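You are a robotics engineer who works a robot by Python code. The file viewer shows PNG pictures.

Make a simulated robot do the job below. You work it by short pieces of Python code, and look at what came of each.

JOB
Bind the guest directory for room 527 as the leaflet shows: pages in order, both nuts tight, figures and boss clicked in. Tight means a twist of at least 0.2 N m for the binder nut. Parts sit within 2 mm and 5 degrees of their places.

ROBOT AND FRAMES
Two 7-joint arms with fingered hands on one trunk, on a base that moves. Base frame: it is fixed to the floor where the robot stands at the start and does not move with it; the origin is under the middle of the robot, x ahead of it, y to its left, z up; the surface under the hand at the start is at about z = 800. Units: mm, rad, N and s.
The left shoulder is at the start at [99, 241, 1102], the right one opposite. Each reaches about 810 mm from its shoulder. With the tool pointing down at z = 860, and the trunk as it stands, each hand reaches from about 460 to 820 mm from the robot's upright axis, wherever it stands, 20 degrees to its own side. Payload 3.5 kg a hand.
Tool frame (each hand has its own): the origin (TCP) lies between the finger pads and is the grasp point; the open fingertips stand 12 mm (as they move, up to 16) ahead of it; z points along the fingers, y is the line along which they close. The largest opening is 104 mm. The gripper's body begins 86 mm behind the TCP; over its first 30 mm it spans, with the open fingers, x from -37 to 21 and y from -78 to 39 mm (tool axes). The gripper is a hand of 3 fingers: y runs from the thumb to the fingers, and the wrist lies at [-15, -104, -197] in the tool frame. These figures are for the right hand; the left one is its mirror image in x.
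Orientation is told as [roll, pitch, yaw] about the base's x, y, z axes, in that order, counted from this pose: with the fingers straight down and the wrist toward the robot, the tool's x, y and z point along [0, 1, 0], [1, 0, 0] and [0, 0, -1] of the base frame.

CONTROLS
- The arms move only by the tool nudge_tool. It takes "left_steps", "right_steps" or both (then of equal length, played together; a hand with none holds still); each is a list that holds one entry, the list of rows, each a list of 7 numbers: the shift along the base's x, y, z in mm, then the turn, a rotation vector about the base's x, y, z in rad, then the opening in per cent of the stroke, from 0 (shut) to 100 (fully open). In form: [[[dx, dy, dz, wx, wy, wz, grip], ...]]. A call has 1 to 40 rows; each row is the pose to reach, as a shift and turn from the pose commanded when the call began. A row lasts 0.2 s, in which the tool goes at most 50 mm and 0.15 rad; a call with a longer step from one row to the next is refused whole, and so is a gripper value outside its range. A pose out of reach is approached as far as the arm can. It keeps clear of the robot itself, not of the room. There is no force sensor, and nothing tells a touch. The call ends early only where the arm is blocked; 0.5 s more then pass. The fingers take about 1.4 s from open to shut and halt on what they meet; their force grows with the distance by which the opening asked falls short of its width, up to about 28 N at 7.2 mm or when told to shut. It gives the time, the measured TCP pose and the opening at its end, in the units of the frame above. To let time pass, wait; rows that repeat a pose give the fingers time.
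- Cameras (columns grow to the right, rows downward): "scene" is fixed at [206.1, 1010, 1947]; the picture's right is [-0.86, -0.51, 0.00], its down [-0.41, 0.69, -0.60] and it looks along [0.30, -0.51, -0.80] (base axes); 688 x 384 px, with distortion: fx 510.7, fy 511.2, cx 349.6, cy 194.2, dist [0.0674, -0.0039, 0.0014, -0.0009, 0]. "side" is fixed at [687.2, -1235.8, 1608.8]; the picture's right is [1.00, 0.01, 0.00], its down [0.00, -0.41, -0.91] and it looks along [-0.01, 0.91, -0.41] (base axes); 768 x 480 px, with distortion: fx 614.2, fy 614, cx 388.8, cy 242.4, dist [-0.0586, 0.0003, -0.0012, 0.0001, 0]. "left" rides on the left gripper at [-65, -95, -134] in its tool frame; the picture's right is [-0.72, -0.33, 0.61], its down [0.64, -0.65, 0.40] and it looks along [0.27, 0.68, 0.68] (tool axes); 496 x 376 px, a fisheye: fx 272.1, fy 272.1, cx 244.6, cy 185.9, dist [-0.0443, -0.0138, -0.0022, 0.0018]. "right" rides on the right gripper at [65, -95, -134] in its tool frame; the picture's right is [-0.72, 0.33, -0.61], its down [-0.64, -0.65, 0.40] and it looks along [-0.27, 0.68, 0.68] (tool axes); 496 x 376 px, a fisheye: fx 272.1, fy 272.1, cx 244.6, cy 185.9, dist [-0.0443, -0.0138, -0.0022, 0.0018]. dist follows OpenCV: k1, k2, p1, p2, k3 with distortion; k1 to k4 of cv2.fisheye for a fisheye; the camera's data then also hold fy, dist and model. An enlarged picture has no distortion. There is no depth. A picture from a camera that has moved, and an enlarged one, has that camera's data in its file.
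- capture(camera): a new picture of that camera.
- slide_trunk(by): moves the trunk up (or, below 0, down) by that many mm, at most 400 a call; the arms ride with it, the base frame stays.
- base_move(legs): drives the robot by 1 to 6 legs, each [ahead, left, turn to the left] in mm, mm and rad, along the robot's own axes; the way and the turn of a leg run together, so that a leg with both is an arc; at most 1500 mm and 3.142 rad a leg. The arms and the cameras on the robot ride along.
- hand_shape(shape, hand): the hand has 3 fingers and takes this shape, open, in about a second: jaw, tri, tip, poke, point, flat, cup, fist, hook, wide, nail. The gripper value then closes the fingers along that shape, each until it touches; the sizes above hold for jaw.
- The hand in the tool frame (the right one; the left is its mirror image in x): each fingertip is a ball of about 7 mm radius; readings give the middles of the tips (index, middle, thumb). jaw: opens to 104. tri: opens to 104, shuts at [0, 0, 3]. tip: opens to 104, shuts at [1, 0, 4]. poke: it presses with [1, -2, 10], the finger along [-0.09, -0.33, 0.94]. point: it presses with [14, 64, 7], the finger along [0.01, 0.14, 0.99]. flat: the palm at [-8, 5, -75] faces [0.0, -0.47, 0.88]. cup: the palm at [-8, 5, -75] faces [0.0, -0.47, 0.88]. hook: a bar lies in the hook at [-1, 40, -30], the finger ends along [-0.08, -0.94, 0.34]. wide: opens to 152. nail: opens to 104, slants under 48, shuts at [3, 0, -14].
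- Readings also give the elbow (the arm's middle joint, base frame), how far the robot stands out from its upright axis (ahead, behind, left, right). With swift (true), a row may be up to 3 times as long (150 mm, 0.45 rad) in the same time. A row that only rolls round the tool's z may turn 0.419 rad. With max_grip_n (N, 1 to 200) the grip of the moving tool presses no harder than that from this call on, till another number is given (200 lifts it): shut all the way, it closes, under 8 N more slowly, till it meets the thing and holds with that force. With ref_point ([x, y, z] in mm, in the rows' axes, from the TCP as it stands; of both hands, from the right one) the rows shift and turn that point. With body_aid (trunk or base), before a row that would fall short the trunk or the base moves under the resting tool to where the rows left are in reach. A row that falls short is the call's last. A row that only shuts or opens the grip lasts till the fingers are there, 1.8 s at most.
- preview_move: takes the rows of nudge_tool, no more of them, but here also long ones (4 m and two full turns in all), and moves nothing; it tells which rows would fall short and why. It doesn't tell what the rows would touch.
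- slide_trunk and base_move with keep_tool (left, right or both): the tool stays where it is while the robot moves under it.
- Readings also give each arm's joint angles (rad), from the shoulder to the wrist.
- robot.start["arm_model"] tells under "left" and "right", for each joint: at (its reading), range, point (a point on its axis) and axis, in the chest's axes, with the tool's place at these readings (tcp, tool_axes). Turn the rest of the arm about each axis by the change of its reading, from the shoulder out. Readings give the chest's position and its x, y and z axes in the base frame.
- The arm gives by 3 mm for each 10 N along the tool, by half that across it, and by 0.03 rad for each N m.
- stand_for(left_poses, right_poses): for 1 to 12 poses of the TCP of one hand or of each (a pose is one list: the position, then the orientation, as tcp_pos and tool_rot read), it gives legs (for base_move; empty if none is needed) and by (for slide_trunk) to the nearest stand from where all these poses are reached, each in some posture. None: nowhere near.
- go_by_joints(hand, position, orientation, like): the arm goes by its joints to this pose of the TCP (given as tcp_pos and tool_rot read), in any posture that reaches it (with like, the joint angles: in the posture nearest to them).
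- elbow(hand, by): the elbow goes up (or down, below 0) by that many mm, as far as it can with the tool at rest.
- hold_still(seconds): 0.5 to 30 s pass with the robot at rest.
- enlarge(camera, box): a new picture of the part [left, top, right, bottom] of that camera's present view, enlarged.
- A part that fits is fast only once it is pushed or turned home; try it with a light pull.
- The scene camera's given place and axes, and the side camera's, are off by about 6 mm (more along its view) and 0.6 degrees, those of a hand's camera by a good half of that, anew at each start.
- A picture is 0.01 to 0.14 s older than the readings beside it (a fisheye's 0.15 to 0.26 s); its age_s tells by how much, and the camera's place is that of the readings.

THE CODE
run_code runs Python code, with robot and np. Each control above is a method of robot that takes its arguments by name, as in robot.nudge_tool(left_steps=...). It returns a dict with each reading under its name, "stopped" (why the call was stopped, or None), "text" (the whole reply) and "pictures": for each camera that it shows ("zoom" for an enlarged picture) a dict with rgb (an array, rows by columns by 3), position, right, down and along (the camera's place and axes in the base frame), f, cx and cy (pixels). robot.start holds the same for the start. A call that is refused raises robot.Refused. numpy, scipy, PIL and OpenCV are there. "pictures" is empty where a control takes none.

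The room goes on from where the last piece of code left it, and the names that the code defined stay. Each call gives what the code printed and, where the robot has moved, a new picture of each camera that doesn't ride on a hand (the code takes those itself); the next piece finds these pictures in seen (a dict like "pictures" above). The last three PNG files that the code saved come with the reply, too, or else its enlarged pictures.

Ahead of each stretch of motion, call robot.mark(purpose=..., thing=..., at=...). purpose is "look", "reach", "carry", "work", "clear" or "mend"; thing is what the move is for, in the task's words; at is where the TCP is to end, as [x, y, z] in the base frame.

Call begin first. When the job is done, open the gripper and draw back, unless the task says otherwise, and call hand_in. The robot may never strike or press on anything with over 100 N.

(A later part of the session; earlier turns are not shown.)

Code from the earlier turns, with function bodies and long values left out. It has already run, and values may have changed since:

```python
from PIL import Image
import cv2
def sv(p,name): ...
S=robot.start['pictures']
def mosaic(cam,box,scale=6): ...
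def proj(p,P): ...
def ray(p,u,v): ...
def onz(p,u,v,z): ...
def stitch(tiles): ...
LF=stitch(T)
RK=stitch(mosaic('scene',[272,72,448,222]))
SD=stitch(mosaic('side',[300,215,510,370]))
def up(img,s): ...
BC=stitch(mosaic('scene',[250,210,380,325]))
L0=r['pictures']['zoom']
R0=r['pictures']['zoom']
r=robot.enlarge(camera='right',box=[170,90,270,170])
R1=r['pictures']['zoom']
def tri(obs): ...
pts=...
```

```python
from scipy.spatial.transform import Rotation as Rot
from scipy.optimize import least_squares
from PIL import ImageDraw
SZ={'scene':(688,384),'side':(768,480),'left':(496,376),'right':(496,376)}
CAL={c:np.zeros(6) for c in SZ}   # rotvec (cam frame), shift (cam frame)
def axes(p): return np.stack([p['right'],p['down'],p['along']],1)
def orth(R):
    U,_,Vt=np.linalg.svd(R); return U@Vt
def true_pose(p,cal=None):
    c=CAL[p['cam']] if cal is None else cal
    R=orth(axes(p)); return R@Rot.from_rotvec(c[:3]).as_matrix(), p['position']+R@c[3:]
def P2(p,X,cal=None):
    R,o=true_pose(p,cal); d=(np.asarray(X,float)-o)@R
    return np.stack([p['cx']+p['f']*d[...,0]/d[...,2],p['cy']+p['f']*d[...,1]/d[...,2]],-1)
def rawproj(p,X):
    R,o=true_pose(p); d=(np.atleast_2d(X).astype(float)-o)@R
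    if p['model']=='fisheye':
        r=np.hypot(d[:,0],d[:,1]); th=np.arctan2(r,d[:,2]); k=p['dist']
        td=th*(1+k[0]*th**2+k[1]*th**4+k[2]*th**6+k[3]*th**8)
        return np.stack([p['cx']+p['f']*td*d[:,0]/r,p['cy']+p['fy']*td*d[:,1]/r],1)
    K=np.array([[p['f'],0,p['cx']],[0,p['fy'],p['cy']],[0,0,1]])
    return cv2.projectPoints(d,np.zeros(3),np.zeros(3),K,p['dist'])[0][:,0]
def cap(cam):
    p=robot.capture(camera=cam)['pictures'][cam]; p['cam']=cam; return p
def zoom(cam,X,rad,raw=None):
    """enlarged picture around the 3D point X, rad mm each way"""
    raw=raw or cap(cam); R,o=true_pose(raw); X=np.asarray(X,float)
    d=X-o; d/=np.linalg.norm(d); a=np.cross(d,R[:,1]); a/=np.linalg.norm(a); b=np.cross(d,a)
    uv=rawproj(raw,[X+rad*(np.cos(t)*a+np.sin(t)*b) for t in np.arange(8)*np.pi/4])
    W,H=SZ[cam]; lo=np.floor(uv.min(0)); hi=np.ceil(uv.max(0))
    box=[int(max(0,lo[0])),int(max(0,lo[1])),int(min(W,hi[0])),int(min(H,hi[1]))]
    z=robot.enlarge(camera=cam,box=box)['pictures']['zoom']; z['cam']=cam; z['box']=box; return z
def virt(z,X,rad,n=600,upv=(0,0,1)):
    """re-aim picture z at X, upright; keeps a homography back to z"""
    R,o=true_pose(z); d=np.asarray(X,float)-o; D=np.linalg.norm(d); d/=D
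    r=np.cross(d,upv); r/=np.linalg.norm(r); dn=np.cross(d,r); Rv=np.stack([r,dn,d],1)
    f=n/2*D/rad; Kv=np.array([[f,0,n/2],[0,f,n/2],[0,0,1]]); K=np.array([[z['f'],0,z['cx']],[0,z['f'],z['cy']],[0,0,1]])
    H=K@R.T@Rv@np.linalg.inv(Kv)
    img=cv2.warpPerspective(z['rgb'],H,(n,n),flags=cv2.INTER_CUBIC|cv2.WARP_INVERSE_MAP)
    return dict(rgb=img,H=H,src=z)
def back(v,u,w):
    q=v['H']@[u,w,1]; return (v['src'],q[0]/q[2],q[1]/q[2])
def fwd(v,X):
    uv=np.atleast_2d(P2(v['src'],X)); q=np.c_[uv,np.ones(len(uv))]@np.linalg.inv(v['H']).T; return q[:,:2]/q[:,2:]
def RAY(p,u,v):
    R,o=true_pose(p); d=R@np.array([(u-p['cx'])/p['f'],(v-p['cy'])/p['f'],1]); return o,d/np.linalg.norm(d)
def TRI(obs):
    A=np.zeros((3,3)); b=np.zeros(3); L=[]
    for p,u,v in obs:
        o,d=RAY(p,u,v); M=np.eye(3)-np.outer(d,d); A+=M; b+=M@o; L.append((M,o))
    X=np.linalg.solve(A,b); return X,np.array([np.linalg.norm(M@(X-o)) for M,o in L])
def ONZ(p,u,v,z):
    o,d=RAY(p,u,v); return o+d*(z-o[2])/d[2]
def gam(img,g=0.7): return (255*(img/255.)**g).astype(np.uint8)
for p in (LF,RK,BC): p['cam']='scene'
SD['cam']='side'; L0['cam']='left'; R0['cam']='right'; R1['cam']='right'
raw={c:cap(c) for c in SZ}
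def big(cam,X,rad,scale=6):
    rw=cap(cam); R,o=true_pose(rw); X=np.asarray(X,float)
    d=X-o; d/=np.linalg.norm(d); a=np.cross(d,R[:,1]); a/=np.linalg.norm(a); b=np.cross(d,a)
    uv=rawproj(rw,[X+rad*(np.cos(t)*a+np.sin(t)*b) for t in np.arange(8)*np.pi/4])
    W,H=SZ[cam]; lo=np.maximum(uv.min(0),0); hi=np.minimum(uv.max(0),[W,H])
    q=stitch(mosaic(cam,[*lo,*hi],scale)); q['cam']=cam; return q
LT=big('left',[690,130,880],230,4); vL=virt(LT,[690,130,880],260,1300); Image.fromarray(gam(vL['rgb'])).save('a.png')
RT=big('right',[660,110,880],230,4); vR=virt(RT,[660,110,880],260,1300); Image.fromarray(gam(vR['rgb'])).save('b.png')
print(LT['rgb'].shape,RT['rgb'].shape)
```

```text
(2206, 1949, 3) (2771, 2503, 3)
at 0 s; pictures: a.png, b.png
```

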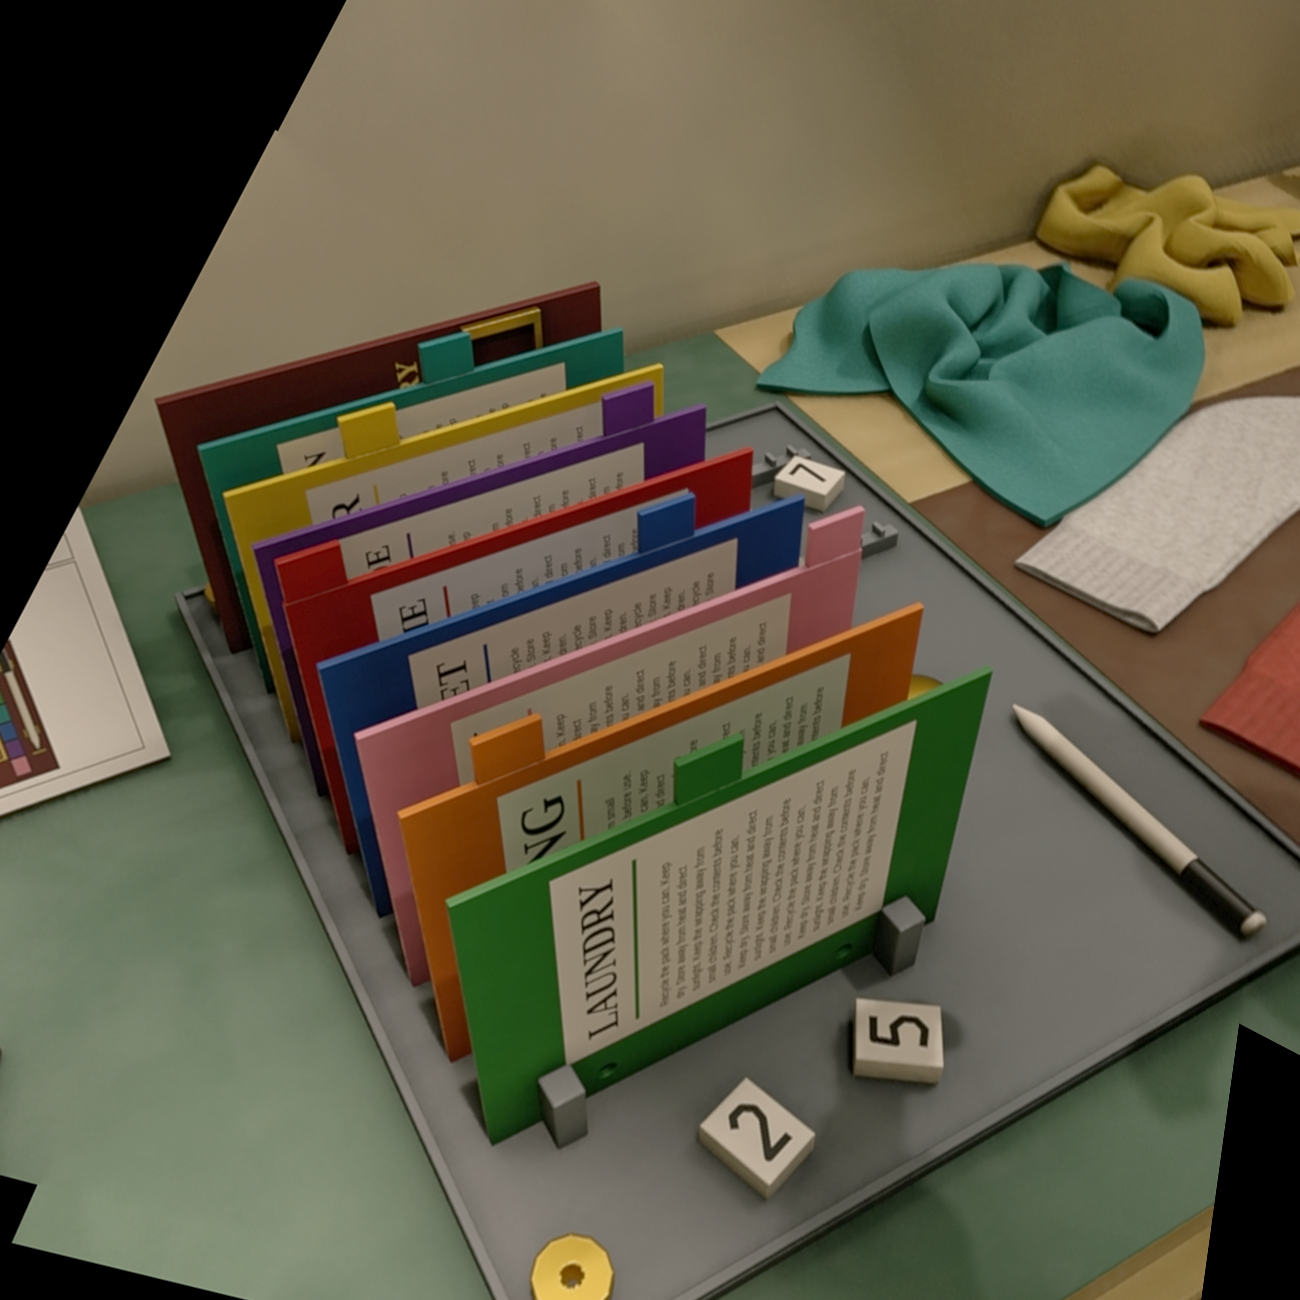

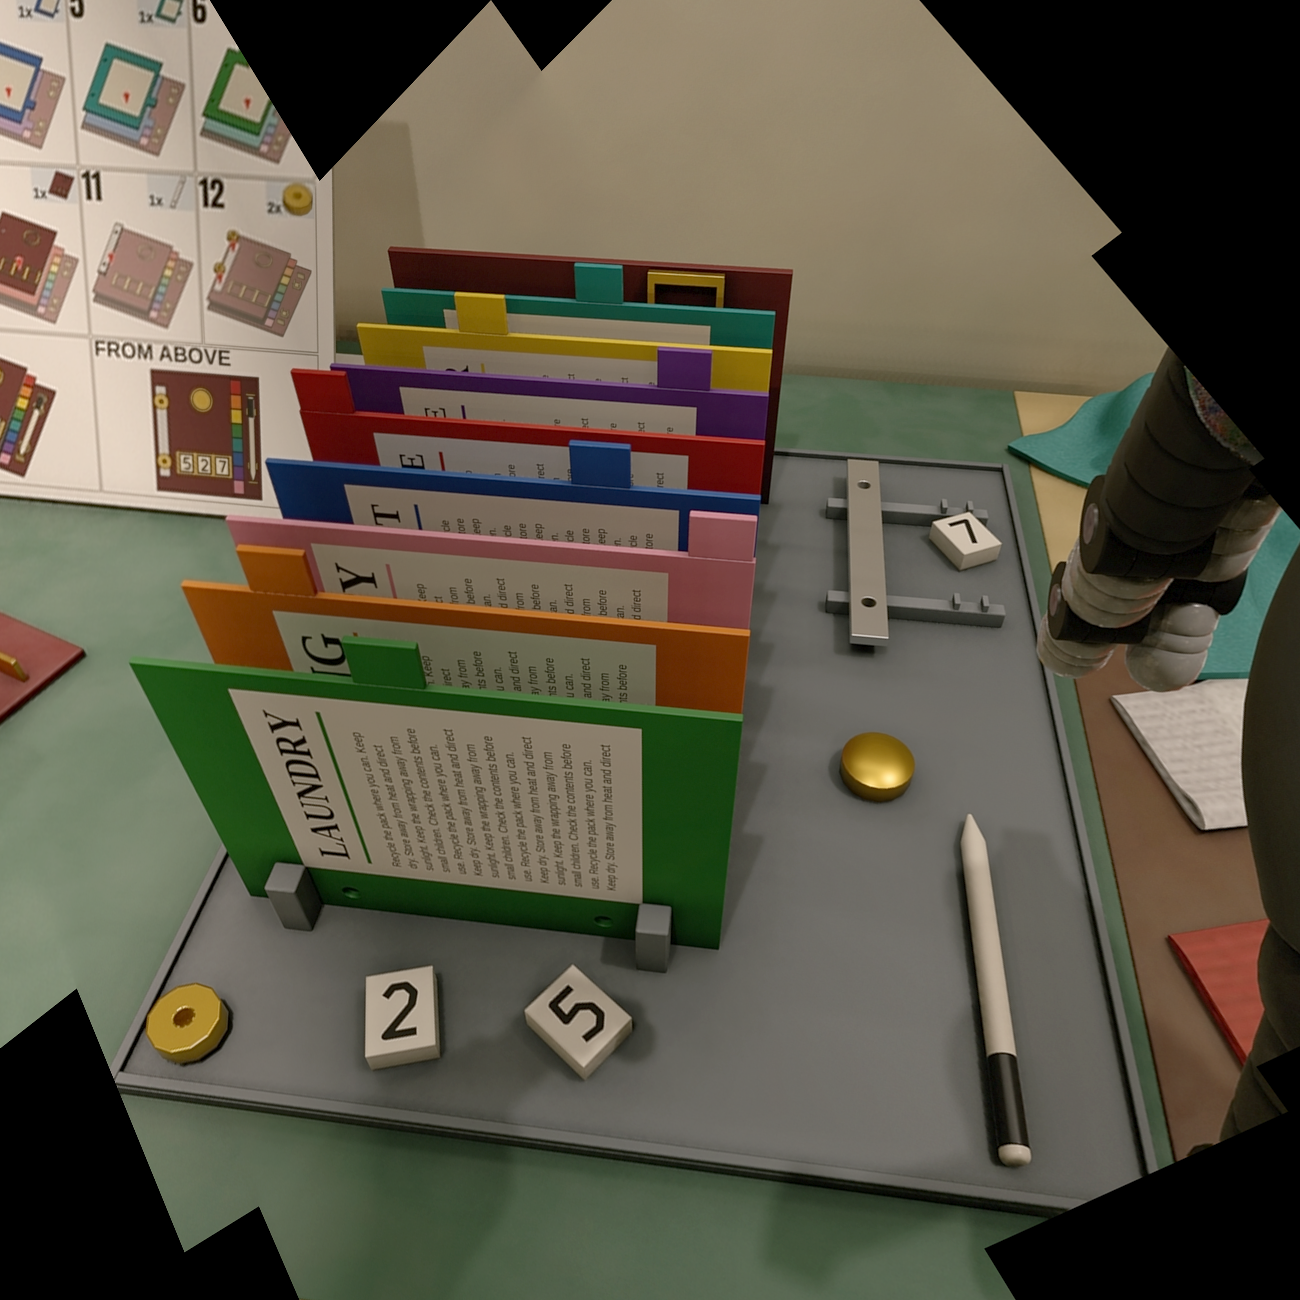

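```python
def sheet(imgs,name,cols=3):
    n=imgs[0].shape[0]; rows=(len(imgs)+cols-1)//cols
    out=np.zeros((rows*n,cols*imgs[0].shape[1],3),np.uint8)
    for i,im in enumerate(imgs): out[(i//cols)*n:(i//cols+1)*n,(i%cols)*im.shape[1]:(i%cols+1)*im.shape[1]]=im
    Image.fromarray(out).save(name)
def look(cam,X,rad,n=500,upv=(0,0,1)):
    return virt(zoom(cam,X,rad*1.2),X,rad,n,upv)
h1,_=TRI([back(vL,607,1070),back(vR,351,893)]); h2,e=TRI([back(vL,843,951),back(vR,603,920)]); print(h1,h2,e,np.linalg.norm(h1-h2))
nut,e=TRI([back(vL,572,1274),back(vR,183,1016)]); print(nut,e)
ims=[look('right',h2,15),look('right',h1,15),look('right',nut,22),look('side',[584,610,825],35),look('scene',[584,610,825],35),look('left',nut,22)]
sheet([gam(v['rgb'],0.6) for v in ims],'a.png')
```

```text
[561.86 209.43 823.42] [566.57 111.06 825.91] [2.13 2.13] 98.51107162290444
[503.92 247.95 824.17] [2.34 2.34]
at 0 s; pictures: a.png
```

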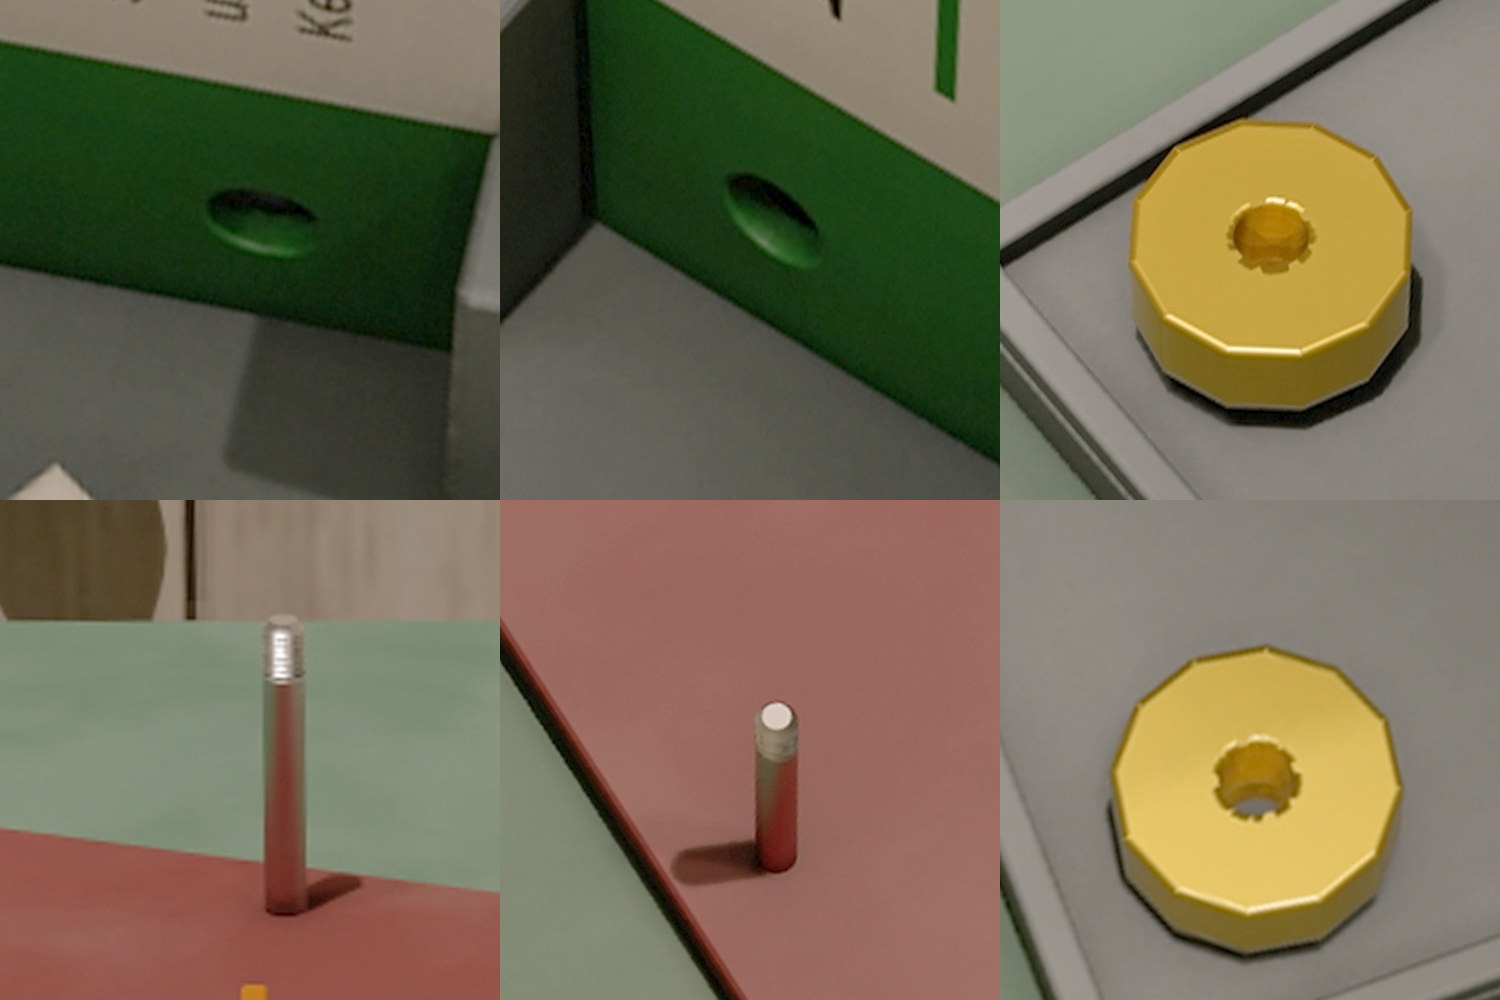

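```python
OBS={
'post_n':[(BC,298.5,488),(SD,387,61)],
'post_f':[(BC,139.5,322),(SD,563,80),(R0,97,151)],
'bc_nl':[(BC,361,651),(SD,310,115)],
'bc_fl':[(BC,48,317),(SD,663,154),(L0,73,163),(R0,162,198)],
'bc_fr':[(BC,389,60),(SD,567,301),(L0,312,46),back(vR,85,651)],
'bc_nr':[(BC,707,356),(SD,186,257),(L0,403,414)],
'nut1':[(RK,768,784),(SD,183,421),back(vL,572,1274),back(vR,183,1016)],
'pentip':[(RK,769,294),(SD,489,779),back(vL,1014,707),back(vR,969,815)],
'green_R':[(RK,845,286),(SD,293,365),back(vL,992,671),back(vR,742,722)],
'green_L':[(SD,297,172),back(vL,451,906),back(vR,130,665)],
'orange_L':[(RK,590,538),back(vL,402,820),back(vR,182,588)],
'cov_L':[(RK,79,346),(SD,937,141),back(vL,160,405),back(vR,389,252)],
'cov_R':[(RK,302,72),(SD,1011,344),back(vL,600,288),back(vR,792,275)],
'leaf_br':[(LF,1137,572),back(vL,169,755)],
't2a':[(RK,781,633),(SD,244,511),back(vL,746,1078),back(vR,433,965)],
}
SIG={'scene':(0.6,6),'side':(0.6,6),'left':(0.35,3.5),'right':(0.35,3.5)}
PT={}
def BA(extra=None,cams=('scene','side','left','right'),verbose=True,sig0=0.3):
    names=[k for k in OBS if len(OBS[k])>1]
    x0=np.concatenate([CAL[c] for c in cams]+[PT.get(k,TRI([o[:3] for o in OBS[k]])[0]) for k in names])
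    def un(x):
        cal=dict(CAL); cal.update({c:x[6*i:6*i+6] for i,c in enumerate(cams)})
        return cal,{k:x[6*len(cams)+3*i:6*len(cams)+3*i+3] for i,k in enumerate(names)}
    pre={id(o[0]):orth(axes(o[0])) for k in names for o in OBS[k]}
    def res(x,detail=False):
        cal,P=un(x); r=[]; D={}
        Rc={c:Rot.from_rotvec(cal[c][:3]).as_matrix() for c in cal}
        for c in cams:
            r+=list(cal[c][:3]/np.radians(SIG[c][0]/1.5))+list(cal[c][3:]/(SIG[c][1]/1.5))
        for k in names:
            for o in OBS[k]:
                p,u,v=o[:3]; s=o[3] if len(o)>3 else sig0
                R=pre[id(p)]; d=(P[k]-p['position']-R@cal[p['cam']][3:])@R@Rc[p['cam']]
                m=np.array([(u-p['cx'])/p['f'],(v-p['cy'])/p['f'],1]); m/=np.linalg.norm(m)
                e=d-m*(d@m); r+=list(e/s); D.setdefault(k,[]).append((p['cam'][:2],round(float(np.linalg.norm(e)),2)))
        if extra: r+=list(extra(P))
        return (D if detail else np.array(r))
    s=least_squares(res,x0,loss='soft_l1',f_scale=2.0,x_scale=np.array(([1e-3]*3+[1]*3)*len(cams)+[1]*3*len(names)))
    cal,P=un(s.x); CAL.update(cal); PT.update(P); D=res(s.x,True)
    if verbose:
        for c in cams: print(c,np.degrees(CAL[c][:3]),CAL[c][3:])
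        for k in names: print(k,PT[k],D[k])
    return s
def extra(P):
    z=[P[k][2] for k in ('bc_nl','bc_fl','bc_fr','bc_nr')]
    return [(a-np.mean(z))/0.2 for a in z]+[(P['post_n'][2]-P['post_f'][2])/0.2,(P['cov_L'][2]-P['cov_R'][2])/0.2,(P['green_L'][2]-P['green_R'][2])/0.2,(P['green_L'][2]-P['orange_L'][2])/0.2]
OBS['t2a']=[(RK,847,639),(SD,244,511),back(vL,746,1078),back(vR,433,965)]
del OBS['t2a']
s=BA(extra,sig0=0.6)
```

```text
scene [-0.04 -0.28 -0.18] [-0.43 -1.1   4.71]
side [ 0.09 -0.23  0.56] [ 1.08 -1.32 -3.06]
left [ 0.2  -0.33  0.07] [0.41 1.54 2.03]
right [-0.29 -0.1  -0.18] [ 0.62 -0.36 -2.91]
post_n [582.02 614.13 848.06] [('sc', 0.1), ('si', 0.22)]
post_f [678.11 586.35 848.04] [('sc', 0.25), ('si', 0.08), ('ri', 0.32)]
bc_nl [536.64 643.39 803.99] [('sc', 0.03), ('si', 0.04)]
bc_fl [732.28 587.17 804.05] [('sc', 0.55), ('si', 0.4), ('le', 0.3), ('ri', 2.34)]
bc_fr [679.61 405.28 803.96] [('sc', 0.15), ('si', 0.81), ('le', 0.41), ('ri', 1.16)]
bc_nr [484.52 461.22 803.95] [('sc', 0.16), ('si', 0.6), ('le', 0.58)]
nut1 [504.78 250.59 820.55] [('sc', 0.19), ('si', 0.13), ('le', 0.26), ('ri', 0.14)]
pentip [650.53 -30.07 812.  ] [('sc', 0.46), ('si', 0.21), ('le', 0.08), ('ri', 0.51)]
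green_R [572.24  67.03 942.81] [('sc', 0.67), ('si', 0.23), ('le', 0.25), ('ri', 0.27)]
green_L [561.25 255.7  942.81] [('si', 0.17), ('le', 0.56), ('ri', 0.32)]
orange_L [597.16 257.89 942.8 ] [('sc', 0.38), ('le', 0.24), ('ri', 0.35)]
cov_L [847.85 279.04 945.8 ] [('sc', 0.32), ('si', 0.11), ('le', 0.49), ('ri', 0.27)]
cov_R [859.33  76.5  945.82] [('sc', 0.87), ('si', 0.33), ('le', 0.37), ('ri', 0.15)]
leaf_br [797.82 319.91 804.38] [('sc', 0.03), ('le', 0.03)]
at 0 s; pictures: none, as the robot has not moved
```

```python
vL=virt(LT,[690,130,880],260,1300) if False else vL
def T(*o):
    X,e=TRI(list(o)); return X,e
print('green bl',T(back(vL,494,1143),back(vR,249,895),(RK,653,756)))
print('green br',T(back(vL,935,920),back(vR,719,948),(SD,302,656)))
print('h1',T(back(vL,607,1070),back(vR,351,893)))
print('h2',T(back(vL,843,951),back(vR,603,920)))
print('tab',T(back(vL,676,763),back(vR,342,640)),T(back(vL,743,738),back(vR,419,646)))
print('pinktab',T(back(vL,807,527),back(vR,689,515)),T(back(vL,865,510),back(vR,757,519)))
print('redtab',T(back(vL,277,566),back(vR,291,372)),T(back(vL,341,544),back(vR,350,375)))
for k,o in pts.items():
    if k!='pink_Lbot': print(k,*TRI(o))
def ortho(p,c,z,rad,n=600,yaw=0):
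    """top-down view of plane z: up = +x, left = +y (turned by yaw)"""
    s=2*rad/n; ex=np.array([np.cos(yaw),np.sin(yaw),0]); ey=np.array([-np.sin(yaw),np.cos(yaw),0]); c3=np.array([c[0],c[1],z],float)
    f=lambda u,v: c3+ex*(n/2-v)*s+ey*(n/2-u)*s
    q=np.float32([[0,0],[n,0],[n,n],[0,n]]); H=cv2.getPerspectiveTransform(q,np.float32([P2(p,f(*a)) for a in q]))
    return dict(rgb=cv2.warpPerspective(p['rgb'],H,(n,n),flags=cv2.INTER_CUBIC|cv2.WARP_INVERSE_MAP),H=H,src=p,f=f)
ims=[]
for c in ([521,175],[531,112],[836,-30]):
    for cam in ('right','left','scene'):
        ims.append(ortho(zoom(cam,[*c,820],38),c,819,30,400))
sheet([gam(v['rgb']) for v in ims],'a.png')
```

```text
green bl (array([560.6 , 255.89, 809.31]), array([0.57, 0.25, 0.35]))
green br (array([571.67,  66.81, 808.42]), array([0.22, 0.53, 0.6 ]))
h1 (array([563.55, 211.64, 819.34]), array([0.16, 0.16]))
h2 (array([569.56, 111.9 , 819.46]), array([0.21, 0.21]))
tab (array([566.67, 184.41, 961.26]), array([0.22, 0.22])) (array([568.51, 161.9 , 960.2 ]), array([0.44, 0.44]))
pinktab (array([645.29,  94.34, 960.03]), array([0.41, 0.41])) (array([644.31,  71.72, 961.39]), array([0.36, 0.36]))
redtab (array([705.84, 263.7 , 960.29]), array([0.09, 0.09])) (array([709.67, 240.83, 959.06]), array([0.23, 0.23]))
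post_near_top [581.99 614.12 848.26] [0.1 0.1]
post_far_top [678.17 586.42 848.08] [0.16 0.16]
bc_near_left [536.63 643.39 804.02] [0.03 0.03]
bc_far_left [731.88 587.24 803.77] [0.06 0.06]
bc_far_right [679.65 405.51 804.29] [0.23 0.52 0.44]
bc_near_right [484.56 461.28 803.6 ] [0.36 0.39 0.56]
nut1 [504.76 250.72 820.46] [0.12 0.12]
two [521.22 176.05 820.38] [0.11 0.11]
five [531.25 112.17 821.38] [0.42 0.42]
seven [836.6  -33.46 820.1 ] [0.97 0.12 0.9 ]
pentip [650.32 -30.2  811.78] [0.18 0.18]
green_R [573.36  66.91 943.38] [0.3 0.3]
orange_R [609.49  68.65 942.83] [0.05 0.05]
orange_L [598.77 257.31 942.89] [0.33 0.33]
pink_L [634.46 259.53 943.  ] [0.04 0.04]
blue_L [670.69 260.97 942.66] [0.08 0.08]
blue_R [681.45  73.01 942.94] [0.27 0.27]
red_R [717.39  75.05 943.01] [0.22 0.22]
purple_L [741.86 264.65 942.84] [0.27 0.27]
purple_R [753.43  77.02 942.89] [0.63 0.63]
yel_L [778.54 266.76 942.84] [0.16 0.16]
yel_R [789.47  78.89 942.6 ] [0.54 0.54]
teal_L [814.69 269.26 942.6 ] [0.4 0.4]
teal_R [825.02  81.02 942.76] [0.72 0.72]
cov_L [849.82 279.23 946.27] [0.3 0.3]
cov_R [861.56  76.09 946.86] [0.74 0.74]
at 0 s; pictures: a.png
```

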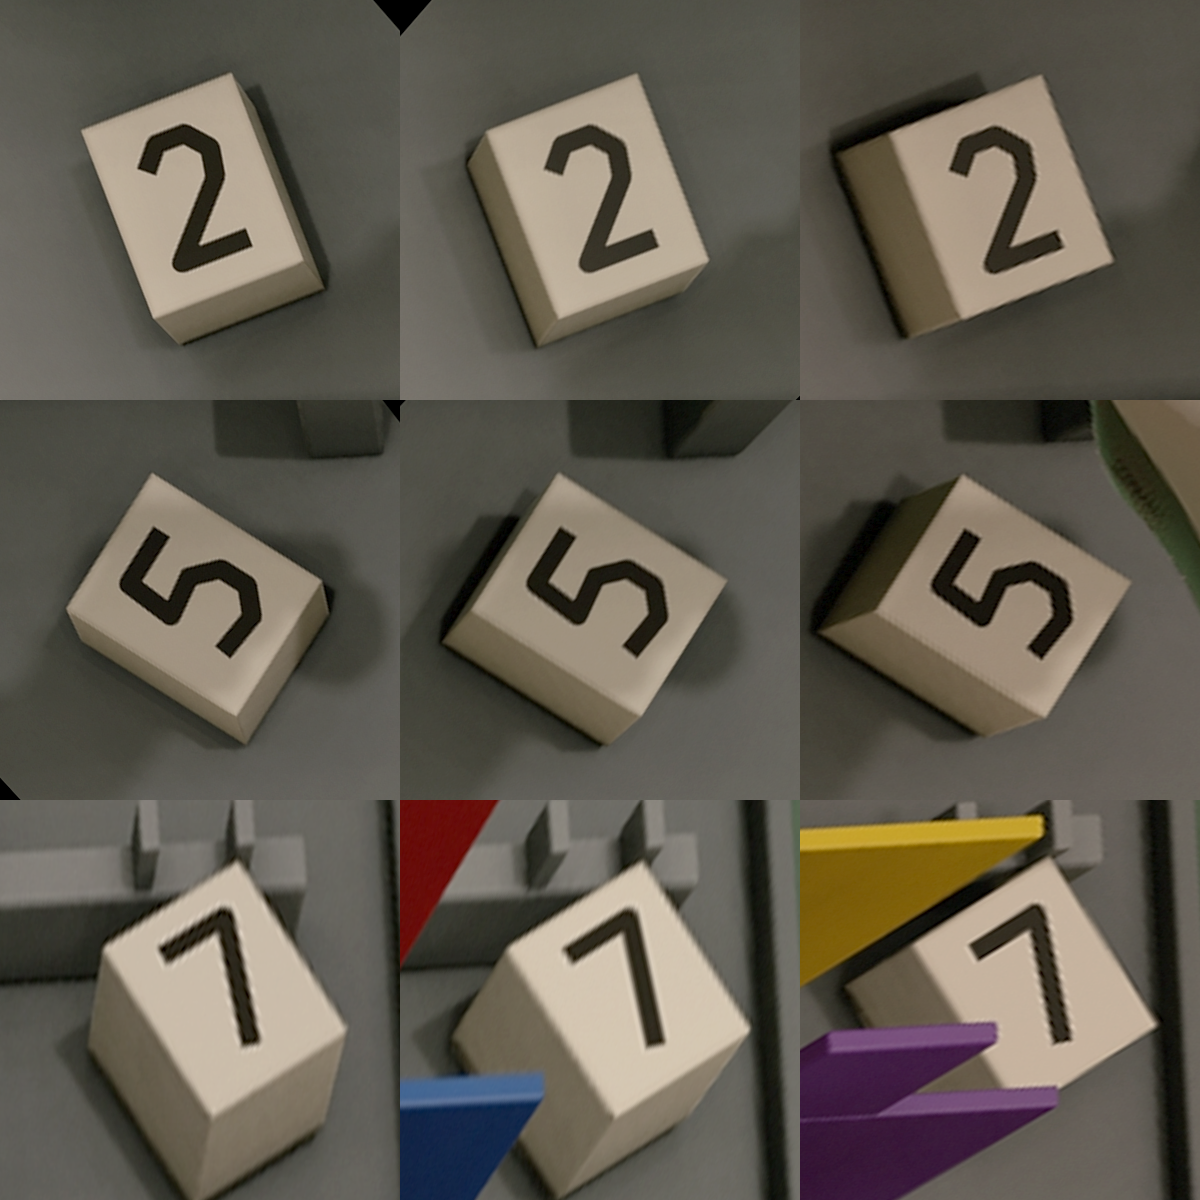

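```python
AM=robot.start['arm_model']
R0T=np.array([[0,1,0],[1,0,0],[0,0,-1.]]).T
def Rrpy(rpy): return Rot.from_euler('xyz',rpy).as_matrix()@R0T
def rpyR(R): return Rot.from_matrix(R@R0T.T).as_euler('xyz')
def Rz(a): return Rot.from_rotvec([0,0,a]).as_matrix()
def rod(a,t):
    K=np.array([[0,-a[2],a[1]],[a[2],0,-a[0]],[-a[1],a[0],0]]); return np.eye(3)+np.sin(t)*K+(1-np.cos(t))*K@K
AMn={h:dict(at=np.array(m['at']),rng=np.array(m['range']),pt=np.array(m['point']),ax=np.array(m['axis'])/np.linalg.norm(m['axis'],axis=1)[:,None],tcp=np.array(m['tcp']),R=orth(np.array(m['tool_axes']).T)) for h,m in AM.items()}
def FK(h,q,ch):
    m=AMn[h]; R=ch[1].copy(); t=ch[0].copy(); ps=[]; axs=[]
    for i in range(7):
        ps.append(R@m['pt'][i]+t); axs.append(R@m['ax'][i])
        Ri=rod(m['ax'][i],q[i]-m['at'][i]); t=t+R@(m['pt'][i]-Ri@m['pt'][i]); R=R@Ri
    return R@m['tcp']+t,R@m['R'],np.array(ps),np.array(axs)
def IK(h,p,R,ch,q0,it=60,center=0.3):
    q=np.array(q0,float); lo,hi=AMn[h]['rng'].T; mid=(lo+hi)/2; half=(hi-lo)/2
    for k in range(it):
        P,Rr,ps,axs=FK(h,q,ch)
        e=np.r_[(p-P)/300,Rot.from_matrix(R@Rr.T).as_rotvec()]
        J=np.r_[np.cross(axs,P-ps).T/300,axs.T]
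        Ji=J.T@np.linalg.inv(J@J.T+1e-4*np.eye(6)); dq=Ji@e
        if k<it-8:
            s=(q-mid)/half; dq+=(np.eye(7)-Ji@J)@(-center*s**5*2)
        n=np.abs(dq).max()
        if n>0.3: dq*=0.3/n
        q=np.clip(q+dq,lo,hi)
    P,Rr,ps,axs=FK(h,q,ch)
    err=np.linalg.norm(p-P)+300*np.linalg.norm(Rot.from_matrix(R@Rr.T).as_rotvec())
    return q,err,np.minimum(q-lo,hi-q).min(),ps
def chest(r): return (np.array(r['chest position'],float),orth(np.array(r['chest axes']).T))
ch0=chest(robot.start)
for h in ('left','right'):
    P,R,ps,_=FK(h,robot.start[h+'_joint angles'],ch0); print(P,robot.start[h+'_tcp_pos'],rpyR(R)); print(ps)
TB=stitch(mosaic('scene',[120,60,520,384],2)); TB['cam']='scene'
o=ortho(TB,[640,330],800,500,1000); im=Image.fromarray(gam(o['rgb'])); d=ImageDraw.Draw(im)
for x in range(200,1101,100): v=500-(x-640); d.line([(0,v),(1000,v)],fill=(255,255,0)); d.text((2,v),str(x))
for y in range(-100,801,100): u=500-(y-330); d.line([(u,0),(u,1000)],fill=(255,255,0)); d.text((u+2,2),str(y))
im.save('a.png')
SF=stitch(mosaic('side',[0,60,480,480],2)); Image.fromarray(gam(SF['rgb'],0.6)).save('b.png'); SF['cam']='side'
```

```text
[ 434.18  364.21 1110.13] [434.0, 365.4, 1111.2] [0. 0. 0.]
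[[  99.3   172.5  1100.87]
 [  99.3   239.5  1100.87]
 [ 132.39  322.99 1089.26]
 [ 225.94  514.35 1085.46]
 [ 271.02  485.45 1162.27]
 [ 329.78  379.   1307.37]
 [ 362.87  379.15 1263.45]]
[ 472.78   -7.74 1031.97] [471.4, -6.5, 1033.4] [-0. -0.  0.]
[[  99.3  -174.5  1100.87]
 [  99.3  -241.5  1100.87]
 [ 187.17 -262.12 1107.46]
 [ 397.46 -284.23 1133.8 ]
 [ 407.02 -197.81 1168.51]
 [ 368.28  -22.73 1229.24]
 [ 401.38  -22.75 1185.24]]
at 0 s; pictures: a.png, b.png
```

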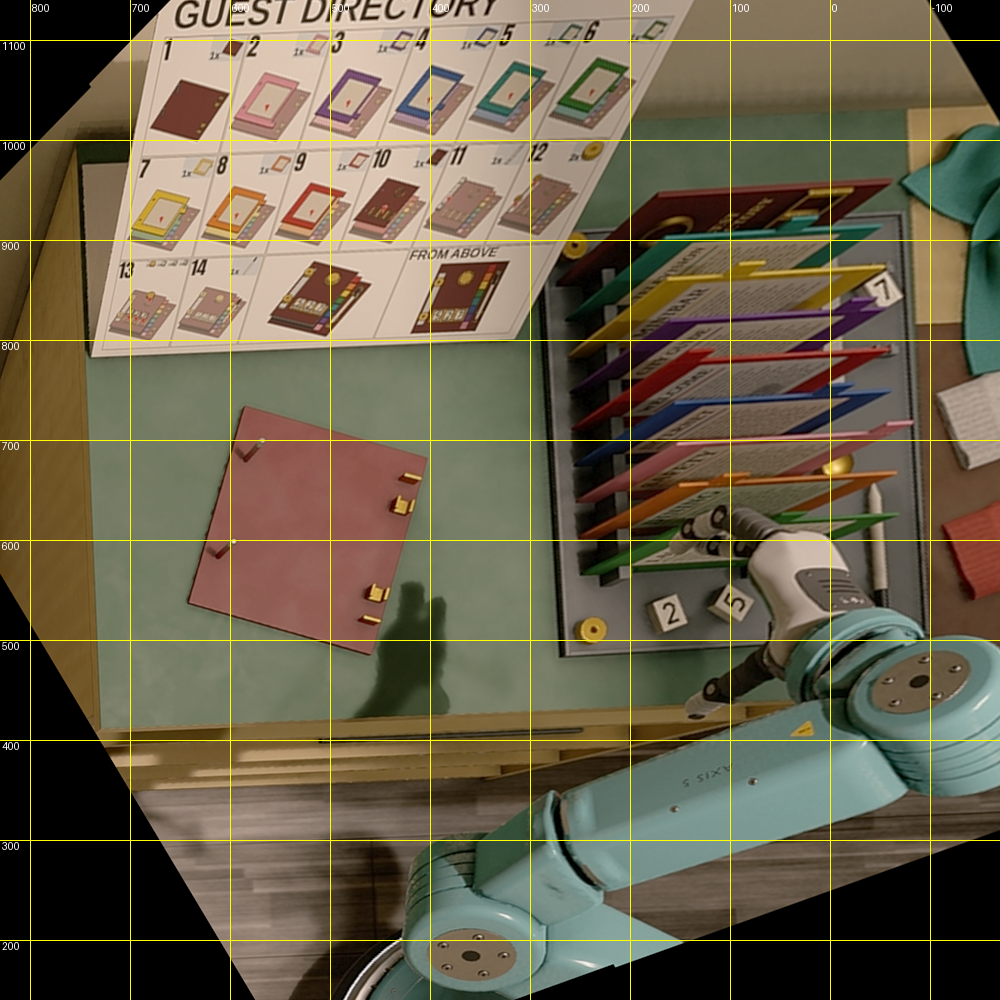

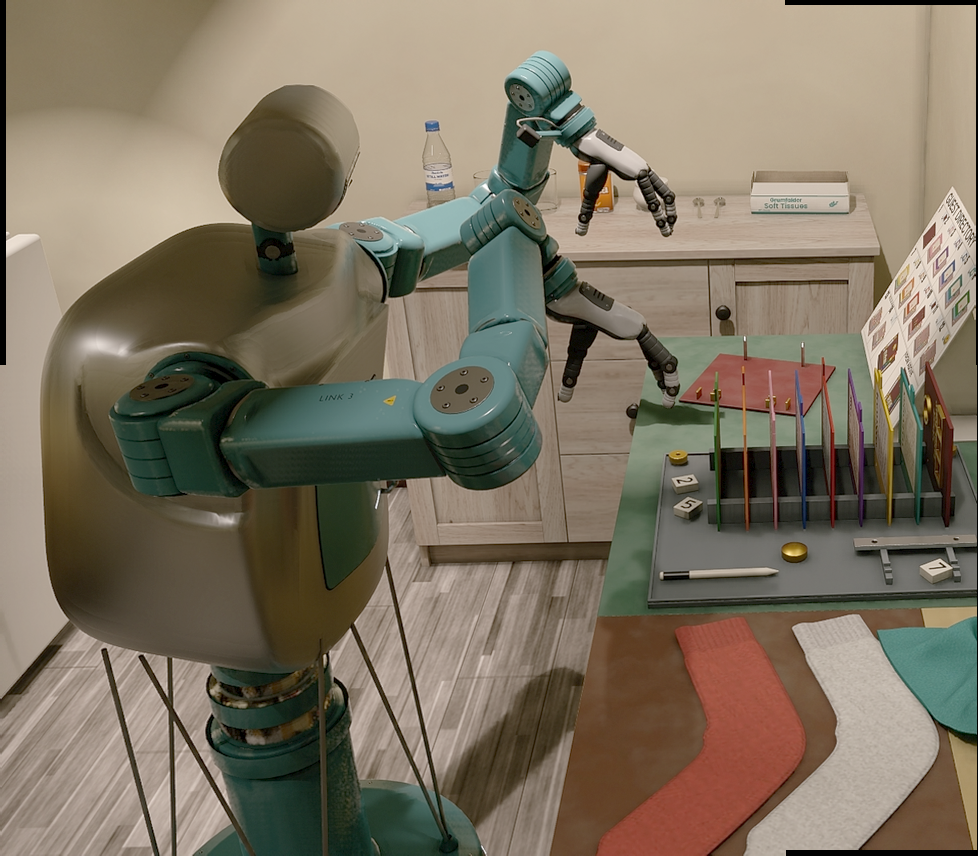

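```python
RY=np.radians(3.33)
pn=np.array([np.cos(RY),np.sin(RY),0]); pl=np.array([-np.sin(RY),np.cos(RY),0])
PL={'green':[562.7,255.8],'orange':[598.8,257.3],'pink':[634.5,259.5],'blue':[670.7,261.0],'red':[706.5,263.5],'purple':[742.1,265.0],'yellow':[778.5,267.0],'teal':[814.5,269.3]}
PC={k:np.r_[v,943.]-94.5*pl for k,v in PL.items()}; PC['cover']=np.array([855.8,177.8,946.])
postN,postF=PT['post_n'].copy(),PT['post_f'].copy()
bu=postF-postN; bu[2]=0; bu/=np.linalg.norm(bu); BY=np.arctan2(bu[1],bu[0]); bl=np.array([-bu[1],bu[0],0]); pm=(postN+postF)/2
print('book yaw',np.degrees(BY),pm)
def Rplace(tilt):
    z=bl*np.cos(tilt)-np.array([0,0,1])*np.sin(tilt); x=bu; y=np.cross(z,x); return np.stack([x,y,z],1)
print(Rplace(0.17),rpyR(Rplace(0.17)))
Rp=Rrpy([0,0,RY])
poses={}
for k in ('green','pink','cover'):
    poses['pick_'+k]=(PC[k]+[0,0,-15],Rp); poses['lift_'+k]=(PC[k]+[0,0,140],Rp)
Rq=Rplace(0.17); poses['place']=(pm-109*Rq[:,2],Rq); poses['place_hi']=(pm-150*Rq[:,2]+[0,0,80],Rq)
poses['bar']=(np.array([820,10,822.]),Rrpy([0,0,np.pi/2])); poses['barP']=(pm+[0,0,-10],Rrpy([0,0,np.pi/2+BY]))
poses['t7']=(np.array([835,-35,815.]),Rrpy([0,0,np.radians(122)])); poses['t7b']=(np.array([835,-35,815.]),Rrpy([0,0,np.radians(32)]))
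poses['t5']=(np.array([531,112,815.]),Rrpy([0,0,np.radians(147)]));poses['t5b']=(np.array([531,112,815.]),Rrpy([0,0,np.radians(57)]))
poses['tP']=(np.array([550,550,840.]),Rrpy([0,0,BY]));poses['tPb']=(np.array([550,550,840.]),Rrpy([0,0,BY+np.pi/2]))
poses['nut2']=(np.array([885,268,815.]),Rrpy([0,0,0.8]))
poses['pen']=(np.array([585,-33,812.]),Rrpy([0,0,-np.pi/2])); poses['penP']=(np.array([586,447,812.]),Rrpy([0,0,np.pi/2+BY]))
def chest_at(bx,by,dz,pitch=0.2231,hd=0):
    Rc=Rz(hd)@Rot.from_rotvec([0,pitch,0]).as_matrix(); return (np.array([bx,by,1105.3-375*np.cos(0.2231)+dz])+Rc@[0,0,375],Rc)
qs=np.array(robot.start['right_joint angles'])
for st in [(130,300,0,0.2231),(130,300,100,0.2231),(130,300,100,0.0),(130,350,0,0.2231)]:
    ch=chest_at(*st); print(st,ch[0])
    for k,(p,R) in poses.items():
        q,e,m,ps=IK('right',p,R,ch,qs); print('  %-12s err %5.1f marg %.2f'%(k,e,m),q,ps[3].round())
pp=lambda k:list(map(float,poses[k][0]))+list(map(float,rpyR(poses[k][1])))
print(robot.stand_for(right_poses=[pp(k) for k in ('pick_green','lift_green','pick_cover','lift_cover','place','place_hi','bar','barP')])['text'])
```

```text
book yaw -16.123465964637877 [630.06 600.24 848.05]
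[[ 0.96 -0.05  0.27]
 [-0.28 -0.16  0.95]
 [ 0.   -0.99 -0.17]] [ 0.    1.4  -1.85]
(130, 300, 0, 0.2231) [ 212.97  300.   1105.3 ]
  pick_green   err   0.0 marg 0.05 [ 2.04  0.8  -1.72  2.47 -2.09  1.49 -1.49] [ 456. -138. 1153.]
  lift_green   err   0.0 marg 0.27 [ 2.38  0.78 -1.49  2.24 -1.58  1.59 -1.73] [ 427. -133. 1232.]
  pick_pink    err   0.0 marg 0.32 [ 1.99  0.76 -1.7   2.19 -2.1   1.38 -1.69] [ 468. -127. 1144.]
  lift_pink    err   0.0 marg 0.49 [ 2.31  0.71 -1.55  2.   -1.68  1.52 -1.9 ] [ 448. -115. 1223.]
  pick_cover   err   0.0 marg 0.66 [ 1.92  0.32 -1.72  1.06 -1.86  1.05 -2.34] [ 526.   -8. 1134.]
  lift_cover   err   0.0 marg 0.40 [ 2.14  0.19 -1.61  0.77 -1.68  1.28 -2.6 ] [ 516.   30. 1203.]
  place        err   0.0 marg 0.52 [ 1.49  0.12 -1.58  1.73 -2.17  0.87  0.43] [ 521.   52. 1010.]
  place_hi     err   0.0 marg 0.57 [ 1.7   0.25 -1.51  1.95 -1.98  0.95  0.5 ] [ 531.   13. 1073.]
  bar          err 637.9 marg 0.01 [ 1.62  0.37 -1.11  0.33 -1.4   1.6  -2.99] [ 521.  -25. 1063.]
  barP         err 255.9 marg 0.00 [ 1.63 -0.4  -1.58  0.55 -1.59  0.84 -3.  ] [ 495.  204. 1056.]
  t7           err 913.1 marg 0.00 [ 1.72  0.29 -1.05  0.05 -1.37  2.01 -3.  ] [ 529.   -3. 1095.]
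  t7b          err 256.7 marg 0.00 [ 1.49  0.62 -1.16  0.72 -1.55  0.99 -3.  ] [ 484.  -95. 1034.]
  t5           err 554.0 marg 0.00 [ 1.1   0.53 -0.87  1.68 -1.46  1.91 -3.  ] [453. -75. 943.]
  t5b          err   0.0 marg 0.08 [ 1.63  1.26 -1.76  2.37 -1.99  0.73 -2.93] [ 349. -219. 1076.]
  tP           err 246.2 marg 0.00 [ 1.72 -0.4  -1.76  1.05 -2.13  1.71 -1.12] [ 498.  203. 1077.]
  tPb          err   0.0 marg 0.12 [ 1.78 -0.29 -1.77  1.31 -1.8   0.77 -2.7 ] [ 514.  171. 1090.]
  nut2         err 320.8 marg 0.00 [ 1.61 -0.2  -1.3   0.08 -1.47  0.94 -3.  ] [ 519.  147. 1055.]
  pen          err   0.0 marg 0.23 [ 1.94  0.87 -2.08  2.05 -1.91  1.78 -0.37] [ 446. -155. 1118.]
  penP         err   0.0 marg 0.28 [ 1.82  0.02 -1.91  1.57 -1.8   0.62 -2.73] [ 535.   80. 1100.]
(130, 300, 100, 0.2231) [ 212.97  300.   1205.3 ]
  pick_green   err   0.0 marg 0.09 [ 1.71  0.79 -1.81  2.43 -2.49  1.47 -1.45] [ 463. -135. 1174.]
  lift_green   err   0.0 marg 0.09 [ 2.18  0.81 -1.63  2.42 -1.88  1.51 -1.56] [ 445. -139. 1286.]
  pick_pink    err   0.0 marg 0.35 [ 1.72  0.74 -1.76  2.16 -2.41  1.32 -1.62] [ 473. -123. 1178.]
  lift_pink    err   0.0 marg 0.36 [ 2.12  0.75 -1.65  2.16 -1.93  1.42 -1.75] [ 461. -125. 1275.]
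  pick_cover   err   0.0 marg 0.70 [ 1.76  0.3  -1.79  1.02 -1.98  0.89 -2.25] [ 529.   -2. 1184.]
  lift_cover   err   0.0 marg 0.59 [ 2.    0.3  -1.68  1.01 -1.79  1.13 -2.41] [ 523.   -2. 1259.]
  place        err   0.0 marg 0.50 [ 1.21  0.1  -1.56  1.56 -2.33  0.78  0.26] [ 486.   58. 1034.]
  place_hi     err   0.0 marg 0.63 [ 1.39  0.25 -1.53  1.87 -2.23  0.92  0.4 ] [ 508.   13. 1084.]
  bar          err 704.7 marg 0.04 [ 1.48  0.35 -1.15  0.33 -1.34  1.53 -2.96] [ 514.  -20. 1122.]
  barP         err 393.0 marg 0.00 [ 1.39 -0.4  -1.63  0.31 -1.6   0.67 -3.  ] [ 476.  204. 1094.]
  t7           err 967.1 marg 0.00 [ 1.58  0.3  -1.05  0.12 -1.31  2.01 -3.  ] [ 524.   -5. 1151.]
  t7b          err 362.2 marg 0.00 [ 1.37  0.43 -1.06  0.34 -1.48  0.88 -3.  ] [ 497.  -45. 1097.]
  t5           err 642.3 marg 0.00 [ 1.12  0.51 -1.15  1.42 -1.51  1.65 -3.  ] [ 455.  -65. 1037.]
  t5b          err   0.0 marg 0.24 [ 1.49  1.13 -1.97  2.18 -2.35  0.5  -2.76] [ 374. -203. 1146.]
  tP           err 273.3 marg 0.00 [ 1.36 -0.4  -1.82  0.9  -2.45  1.64 -1.17] [ 471.  203. 1081.]
  tPb          err   0.0 marg 0.07 [ 1.56 -0.33 -1.9   1.16 -1.93  0.64 -2.73] [ 499.  183. 1128.]
  nut2         err 360.0 marg 0.00 [ 1.41 -0.17 -1.35  0.13 -1.47  0.8  -3.  ] [ 506.  137. 1096.]
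  pen          err   0.0 marg 0.33 [ 1.63  0.81 -2.03  1.88 -2.12  1.68 -0.34] [ 454. -141. 1151.]
  penP         err   0.0 marg 0.32 [ 1.66 -0.06 -2.08  1.4  -1.93  0.44 -2.68] [ 528.  103. 1148.]
(130, 300, 100, 0.0) [ 130.    300.   1214.59]
  pick_green   err   0.0 marg 0.40 [ 1.46  0.74 -1.77  2.11 -2.44  1.28 -1.64] [ 390. -123. 1183.]
  lift_green   err   0.0 marg 0.38 [ 1.89  0.75 -1.71  2.13 -1.96  1.37 -1.76] [ 378. -126. 1287.]
  pick_pink    err   0.0 marg 0.53 [ 1.5   0.63 -1.78  1.8  -2.33  1.13 -1.79] [ 409.  -96. 1191.]
  lift_pink    err   0.0 marg 0.69 [ 1.85  0.65 -1.72  1.82 -1.94  1.27 -1.94] [ 399. -100. 1282.]
  pick_cover   err  62.5 marg 0.36 [ 1.44  0.08 -1.8   0.49 -1.7   0.77 -2.64] [ 449.   64. 1168.]
  lift_cover   err  50.3 marg 0.18 [ 1.66  0.   -1.59  0.33 -1.71  1.05 -2.82] [ 451.   88. 1241.]
  place        err   0.0 marg 0.40 [ 1.08 -0.   -1.58  1.15 -1.92  0.62 -0.15] [ 415.   89. 1071.]
  place_hi     err   0.0 marg 0.60 [ 1.23  0.2  -1.54  1.53 -1.95  0.77  0.06] [ 434.   29. 1113.]
  bar          err 822.1 marg 0.12 [ 1.23  0.39 -1.09  0.45 -1.22  1.61 -2.88] [ 427.  -33. 1132.]
  barP         err 546.5 marg 0.00 [ 1.08 -0.4  -1.49  0.06 -1.48  0.71 -3.  ] [ 386.  204. 1090.]
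  t7           err 1046.8 marg 0.00 [ 1.38  0.26 -1.04  0.03 -1.11  2.01 -3.  ] [ 445.    7. 1172.]
  t7b          err 455.2 marg 0.10 [ 1.14  0.37 -1.24  0.33 -1.38  0.88 -2.9 ] [ 418.  -23. 1100.]
  t5           err 795.7 marg 0.00 [ 1.1   0.18 -1.26  0.59 -1.46  1.62 -3.  ] [ 423.   33. 1085.]
  t5b          err   0.0 marg 0.13 [ 1.66  0.8  -2.44  1.85 -2.21  0.16 -2.62] [ 375. -143. 1213.]
  tP           err 371.9 marg 0.00 [ 1.14 -0.4  -1.84  0.48 -2.4   1.39 -1.39] [ 389.  203. 1097.]
  tPb          err 187.3 marg 0.00 [ 1.18 -0.4  -1.68  0.55 -1.62  0.68 -3.  ] [ 395.  204. 1111.]
  nut2         err 487.4 marg 0.17 [ 1.11 -0.04 -1.42  0.37 -1.52  0.82 -2.83] [ 421.  101. 1085.]
  pen          err   0.0 marg 0.43 [ 1.37  0.64 -1.98  1.48 -2.08  1.58 -0.56] [ 401.  -99. 1153.]
  penP         err 170.9 marg 0.00 [ 1.19 -0.13 -1.7   0.87 -1.59  0.65 -3.  ] [ 422.  128. 1101.]
(130, 350, 0, 0.2231) [ 212.97  350.   1105.3 ]
  pick_green   err   0.0 marg 0.00 [ 1.93  1.03 -1.61  2.51 -2.1   1.47 -1.68] [ 411. -134. 1125.]
  lift_green   err   0.0 marg 0.23 [ 2.33  0.96 -1.43  2.28 -1.58  1.61 -1.87] [ 399. -121. 1205.]
  pick_pink    err   0.0 marg 0.28 [ 1.93  0.93 -1.63  2.23 -2.1   1.36 -1.83] [ 433. -116. 1126.]
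  lift_pink    err   0.0 marg 0.48 [ 2.28  0.86 -1.51  2.03 -1.68  1.53 -2.02] [ 425. -101. 1204.]
  pick_cover   err   0.0 marg 0.59 [ 1.92  0.44 -1.71  1.11 -1.85  1.03 -2.41] [ 516.    7. 1132.]
  lift_cover   err   0.0 marg 0.35 [ 2.14  0.32 -1.6   0.84 -1.68  1.28 -2.65] [ 511.   42. 1201.]
  place        err   0.0 marg 0.63 [ 1.43  0.28 -1.51  1.88 -2.17  0.91  0.36] [511.  53. 995.]
  place_hi     err   0.0 marg 0.44 [ 1.64  0.41 -1.45  2.07 -1.96  0.98  0.43] [ 517.   14. 1060.]
  bar          err 673.5 marg 0.03 [ 1.63  0.43 -1.08  0.33 -1.43  1.65 -2.98] [ 515.    6. 1068.]
  barP         err  63.1 marg 0.00 [ 1.67 -0.36 -1.65  0.89 -1.61  0.82 -3.  ] [ 503.  242. 1066.]
  t7           err 937.3 marg 0.00 [ 1.73  0.36 -1.02  0.06 -1.37  2.01 -3.  ] [ 523.   25. 1097.]
  t7b          err 375.3 marg 0.00 [ 1.57  0.5  -1.05  0.27 -1.49  1.08 -3.  ] [ 505.  -14. 1053.]
  t5           err 588.2 marg 0.00 [ 1.07  0.63 -0.81  1.66 -1.45  1.96 -3.  ] [439. -50. 946.]
  t5b          err  80.7 marg 0.00 [ 1.44  1.42 -1.55  2.32 -1.78  0.73 -3.  ] [ 303. -184. 1076.]
  tP           err 117.5 marg 0.00 [ 1.8  -0.4  -1.8   1.27 -2.05  1.68 -1.03] [ 499.  253. 1097.]
  tPb          err   0.0 marg 0.28 [ 1.84 -0.13 -1.83  1.54 -1.84  0.72 -2.6 ] [ 528.  175. 1108.]
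  nut2         err 296.2 marg 0.00 [ 1.59 -0.01 -1.3   0.33 -1.5   0.95 -3.  ] [ 529.  139. 1048.]
  pen          err   0.0 marg 0.21 [ 1.88  1.04 -1.99  2.05 -2.03  1.8  -0.53] [ 409. -137. 1103.]
  penP         err   0.0 marg 0.30 [ 1.88  0.17 -1.97  1.72 -1.82  0.57 -2.71] [ 534.   86. 1115.]
legs: [[75.0, 75.0, 0.0], [0.0, 0.0, 1.047]]
by: -200.0
at 0 s; pictures: scene, side
```

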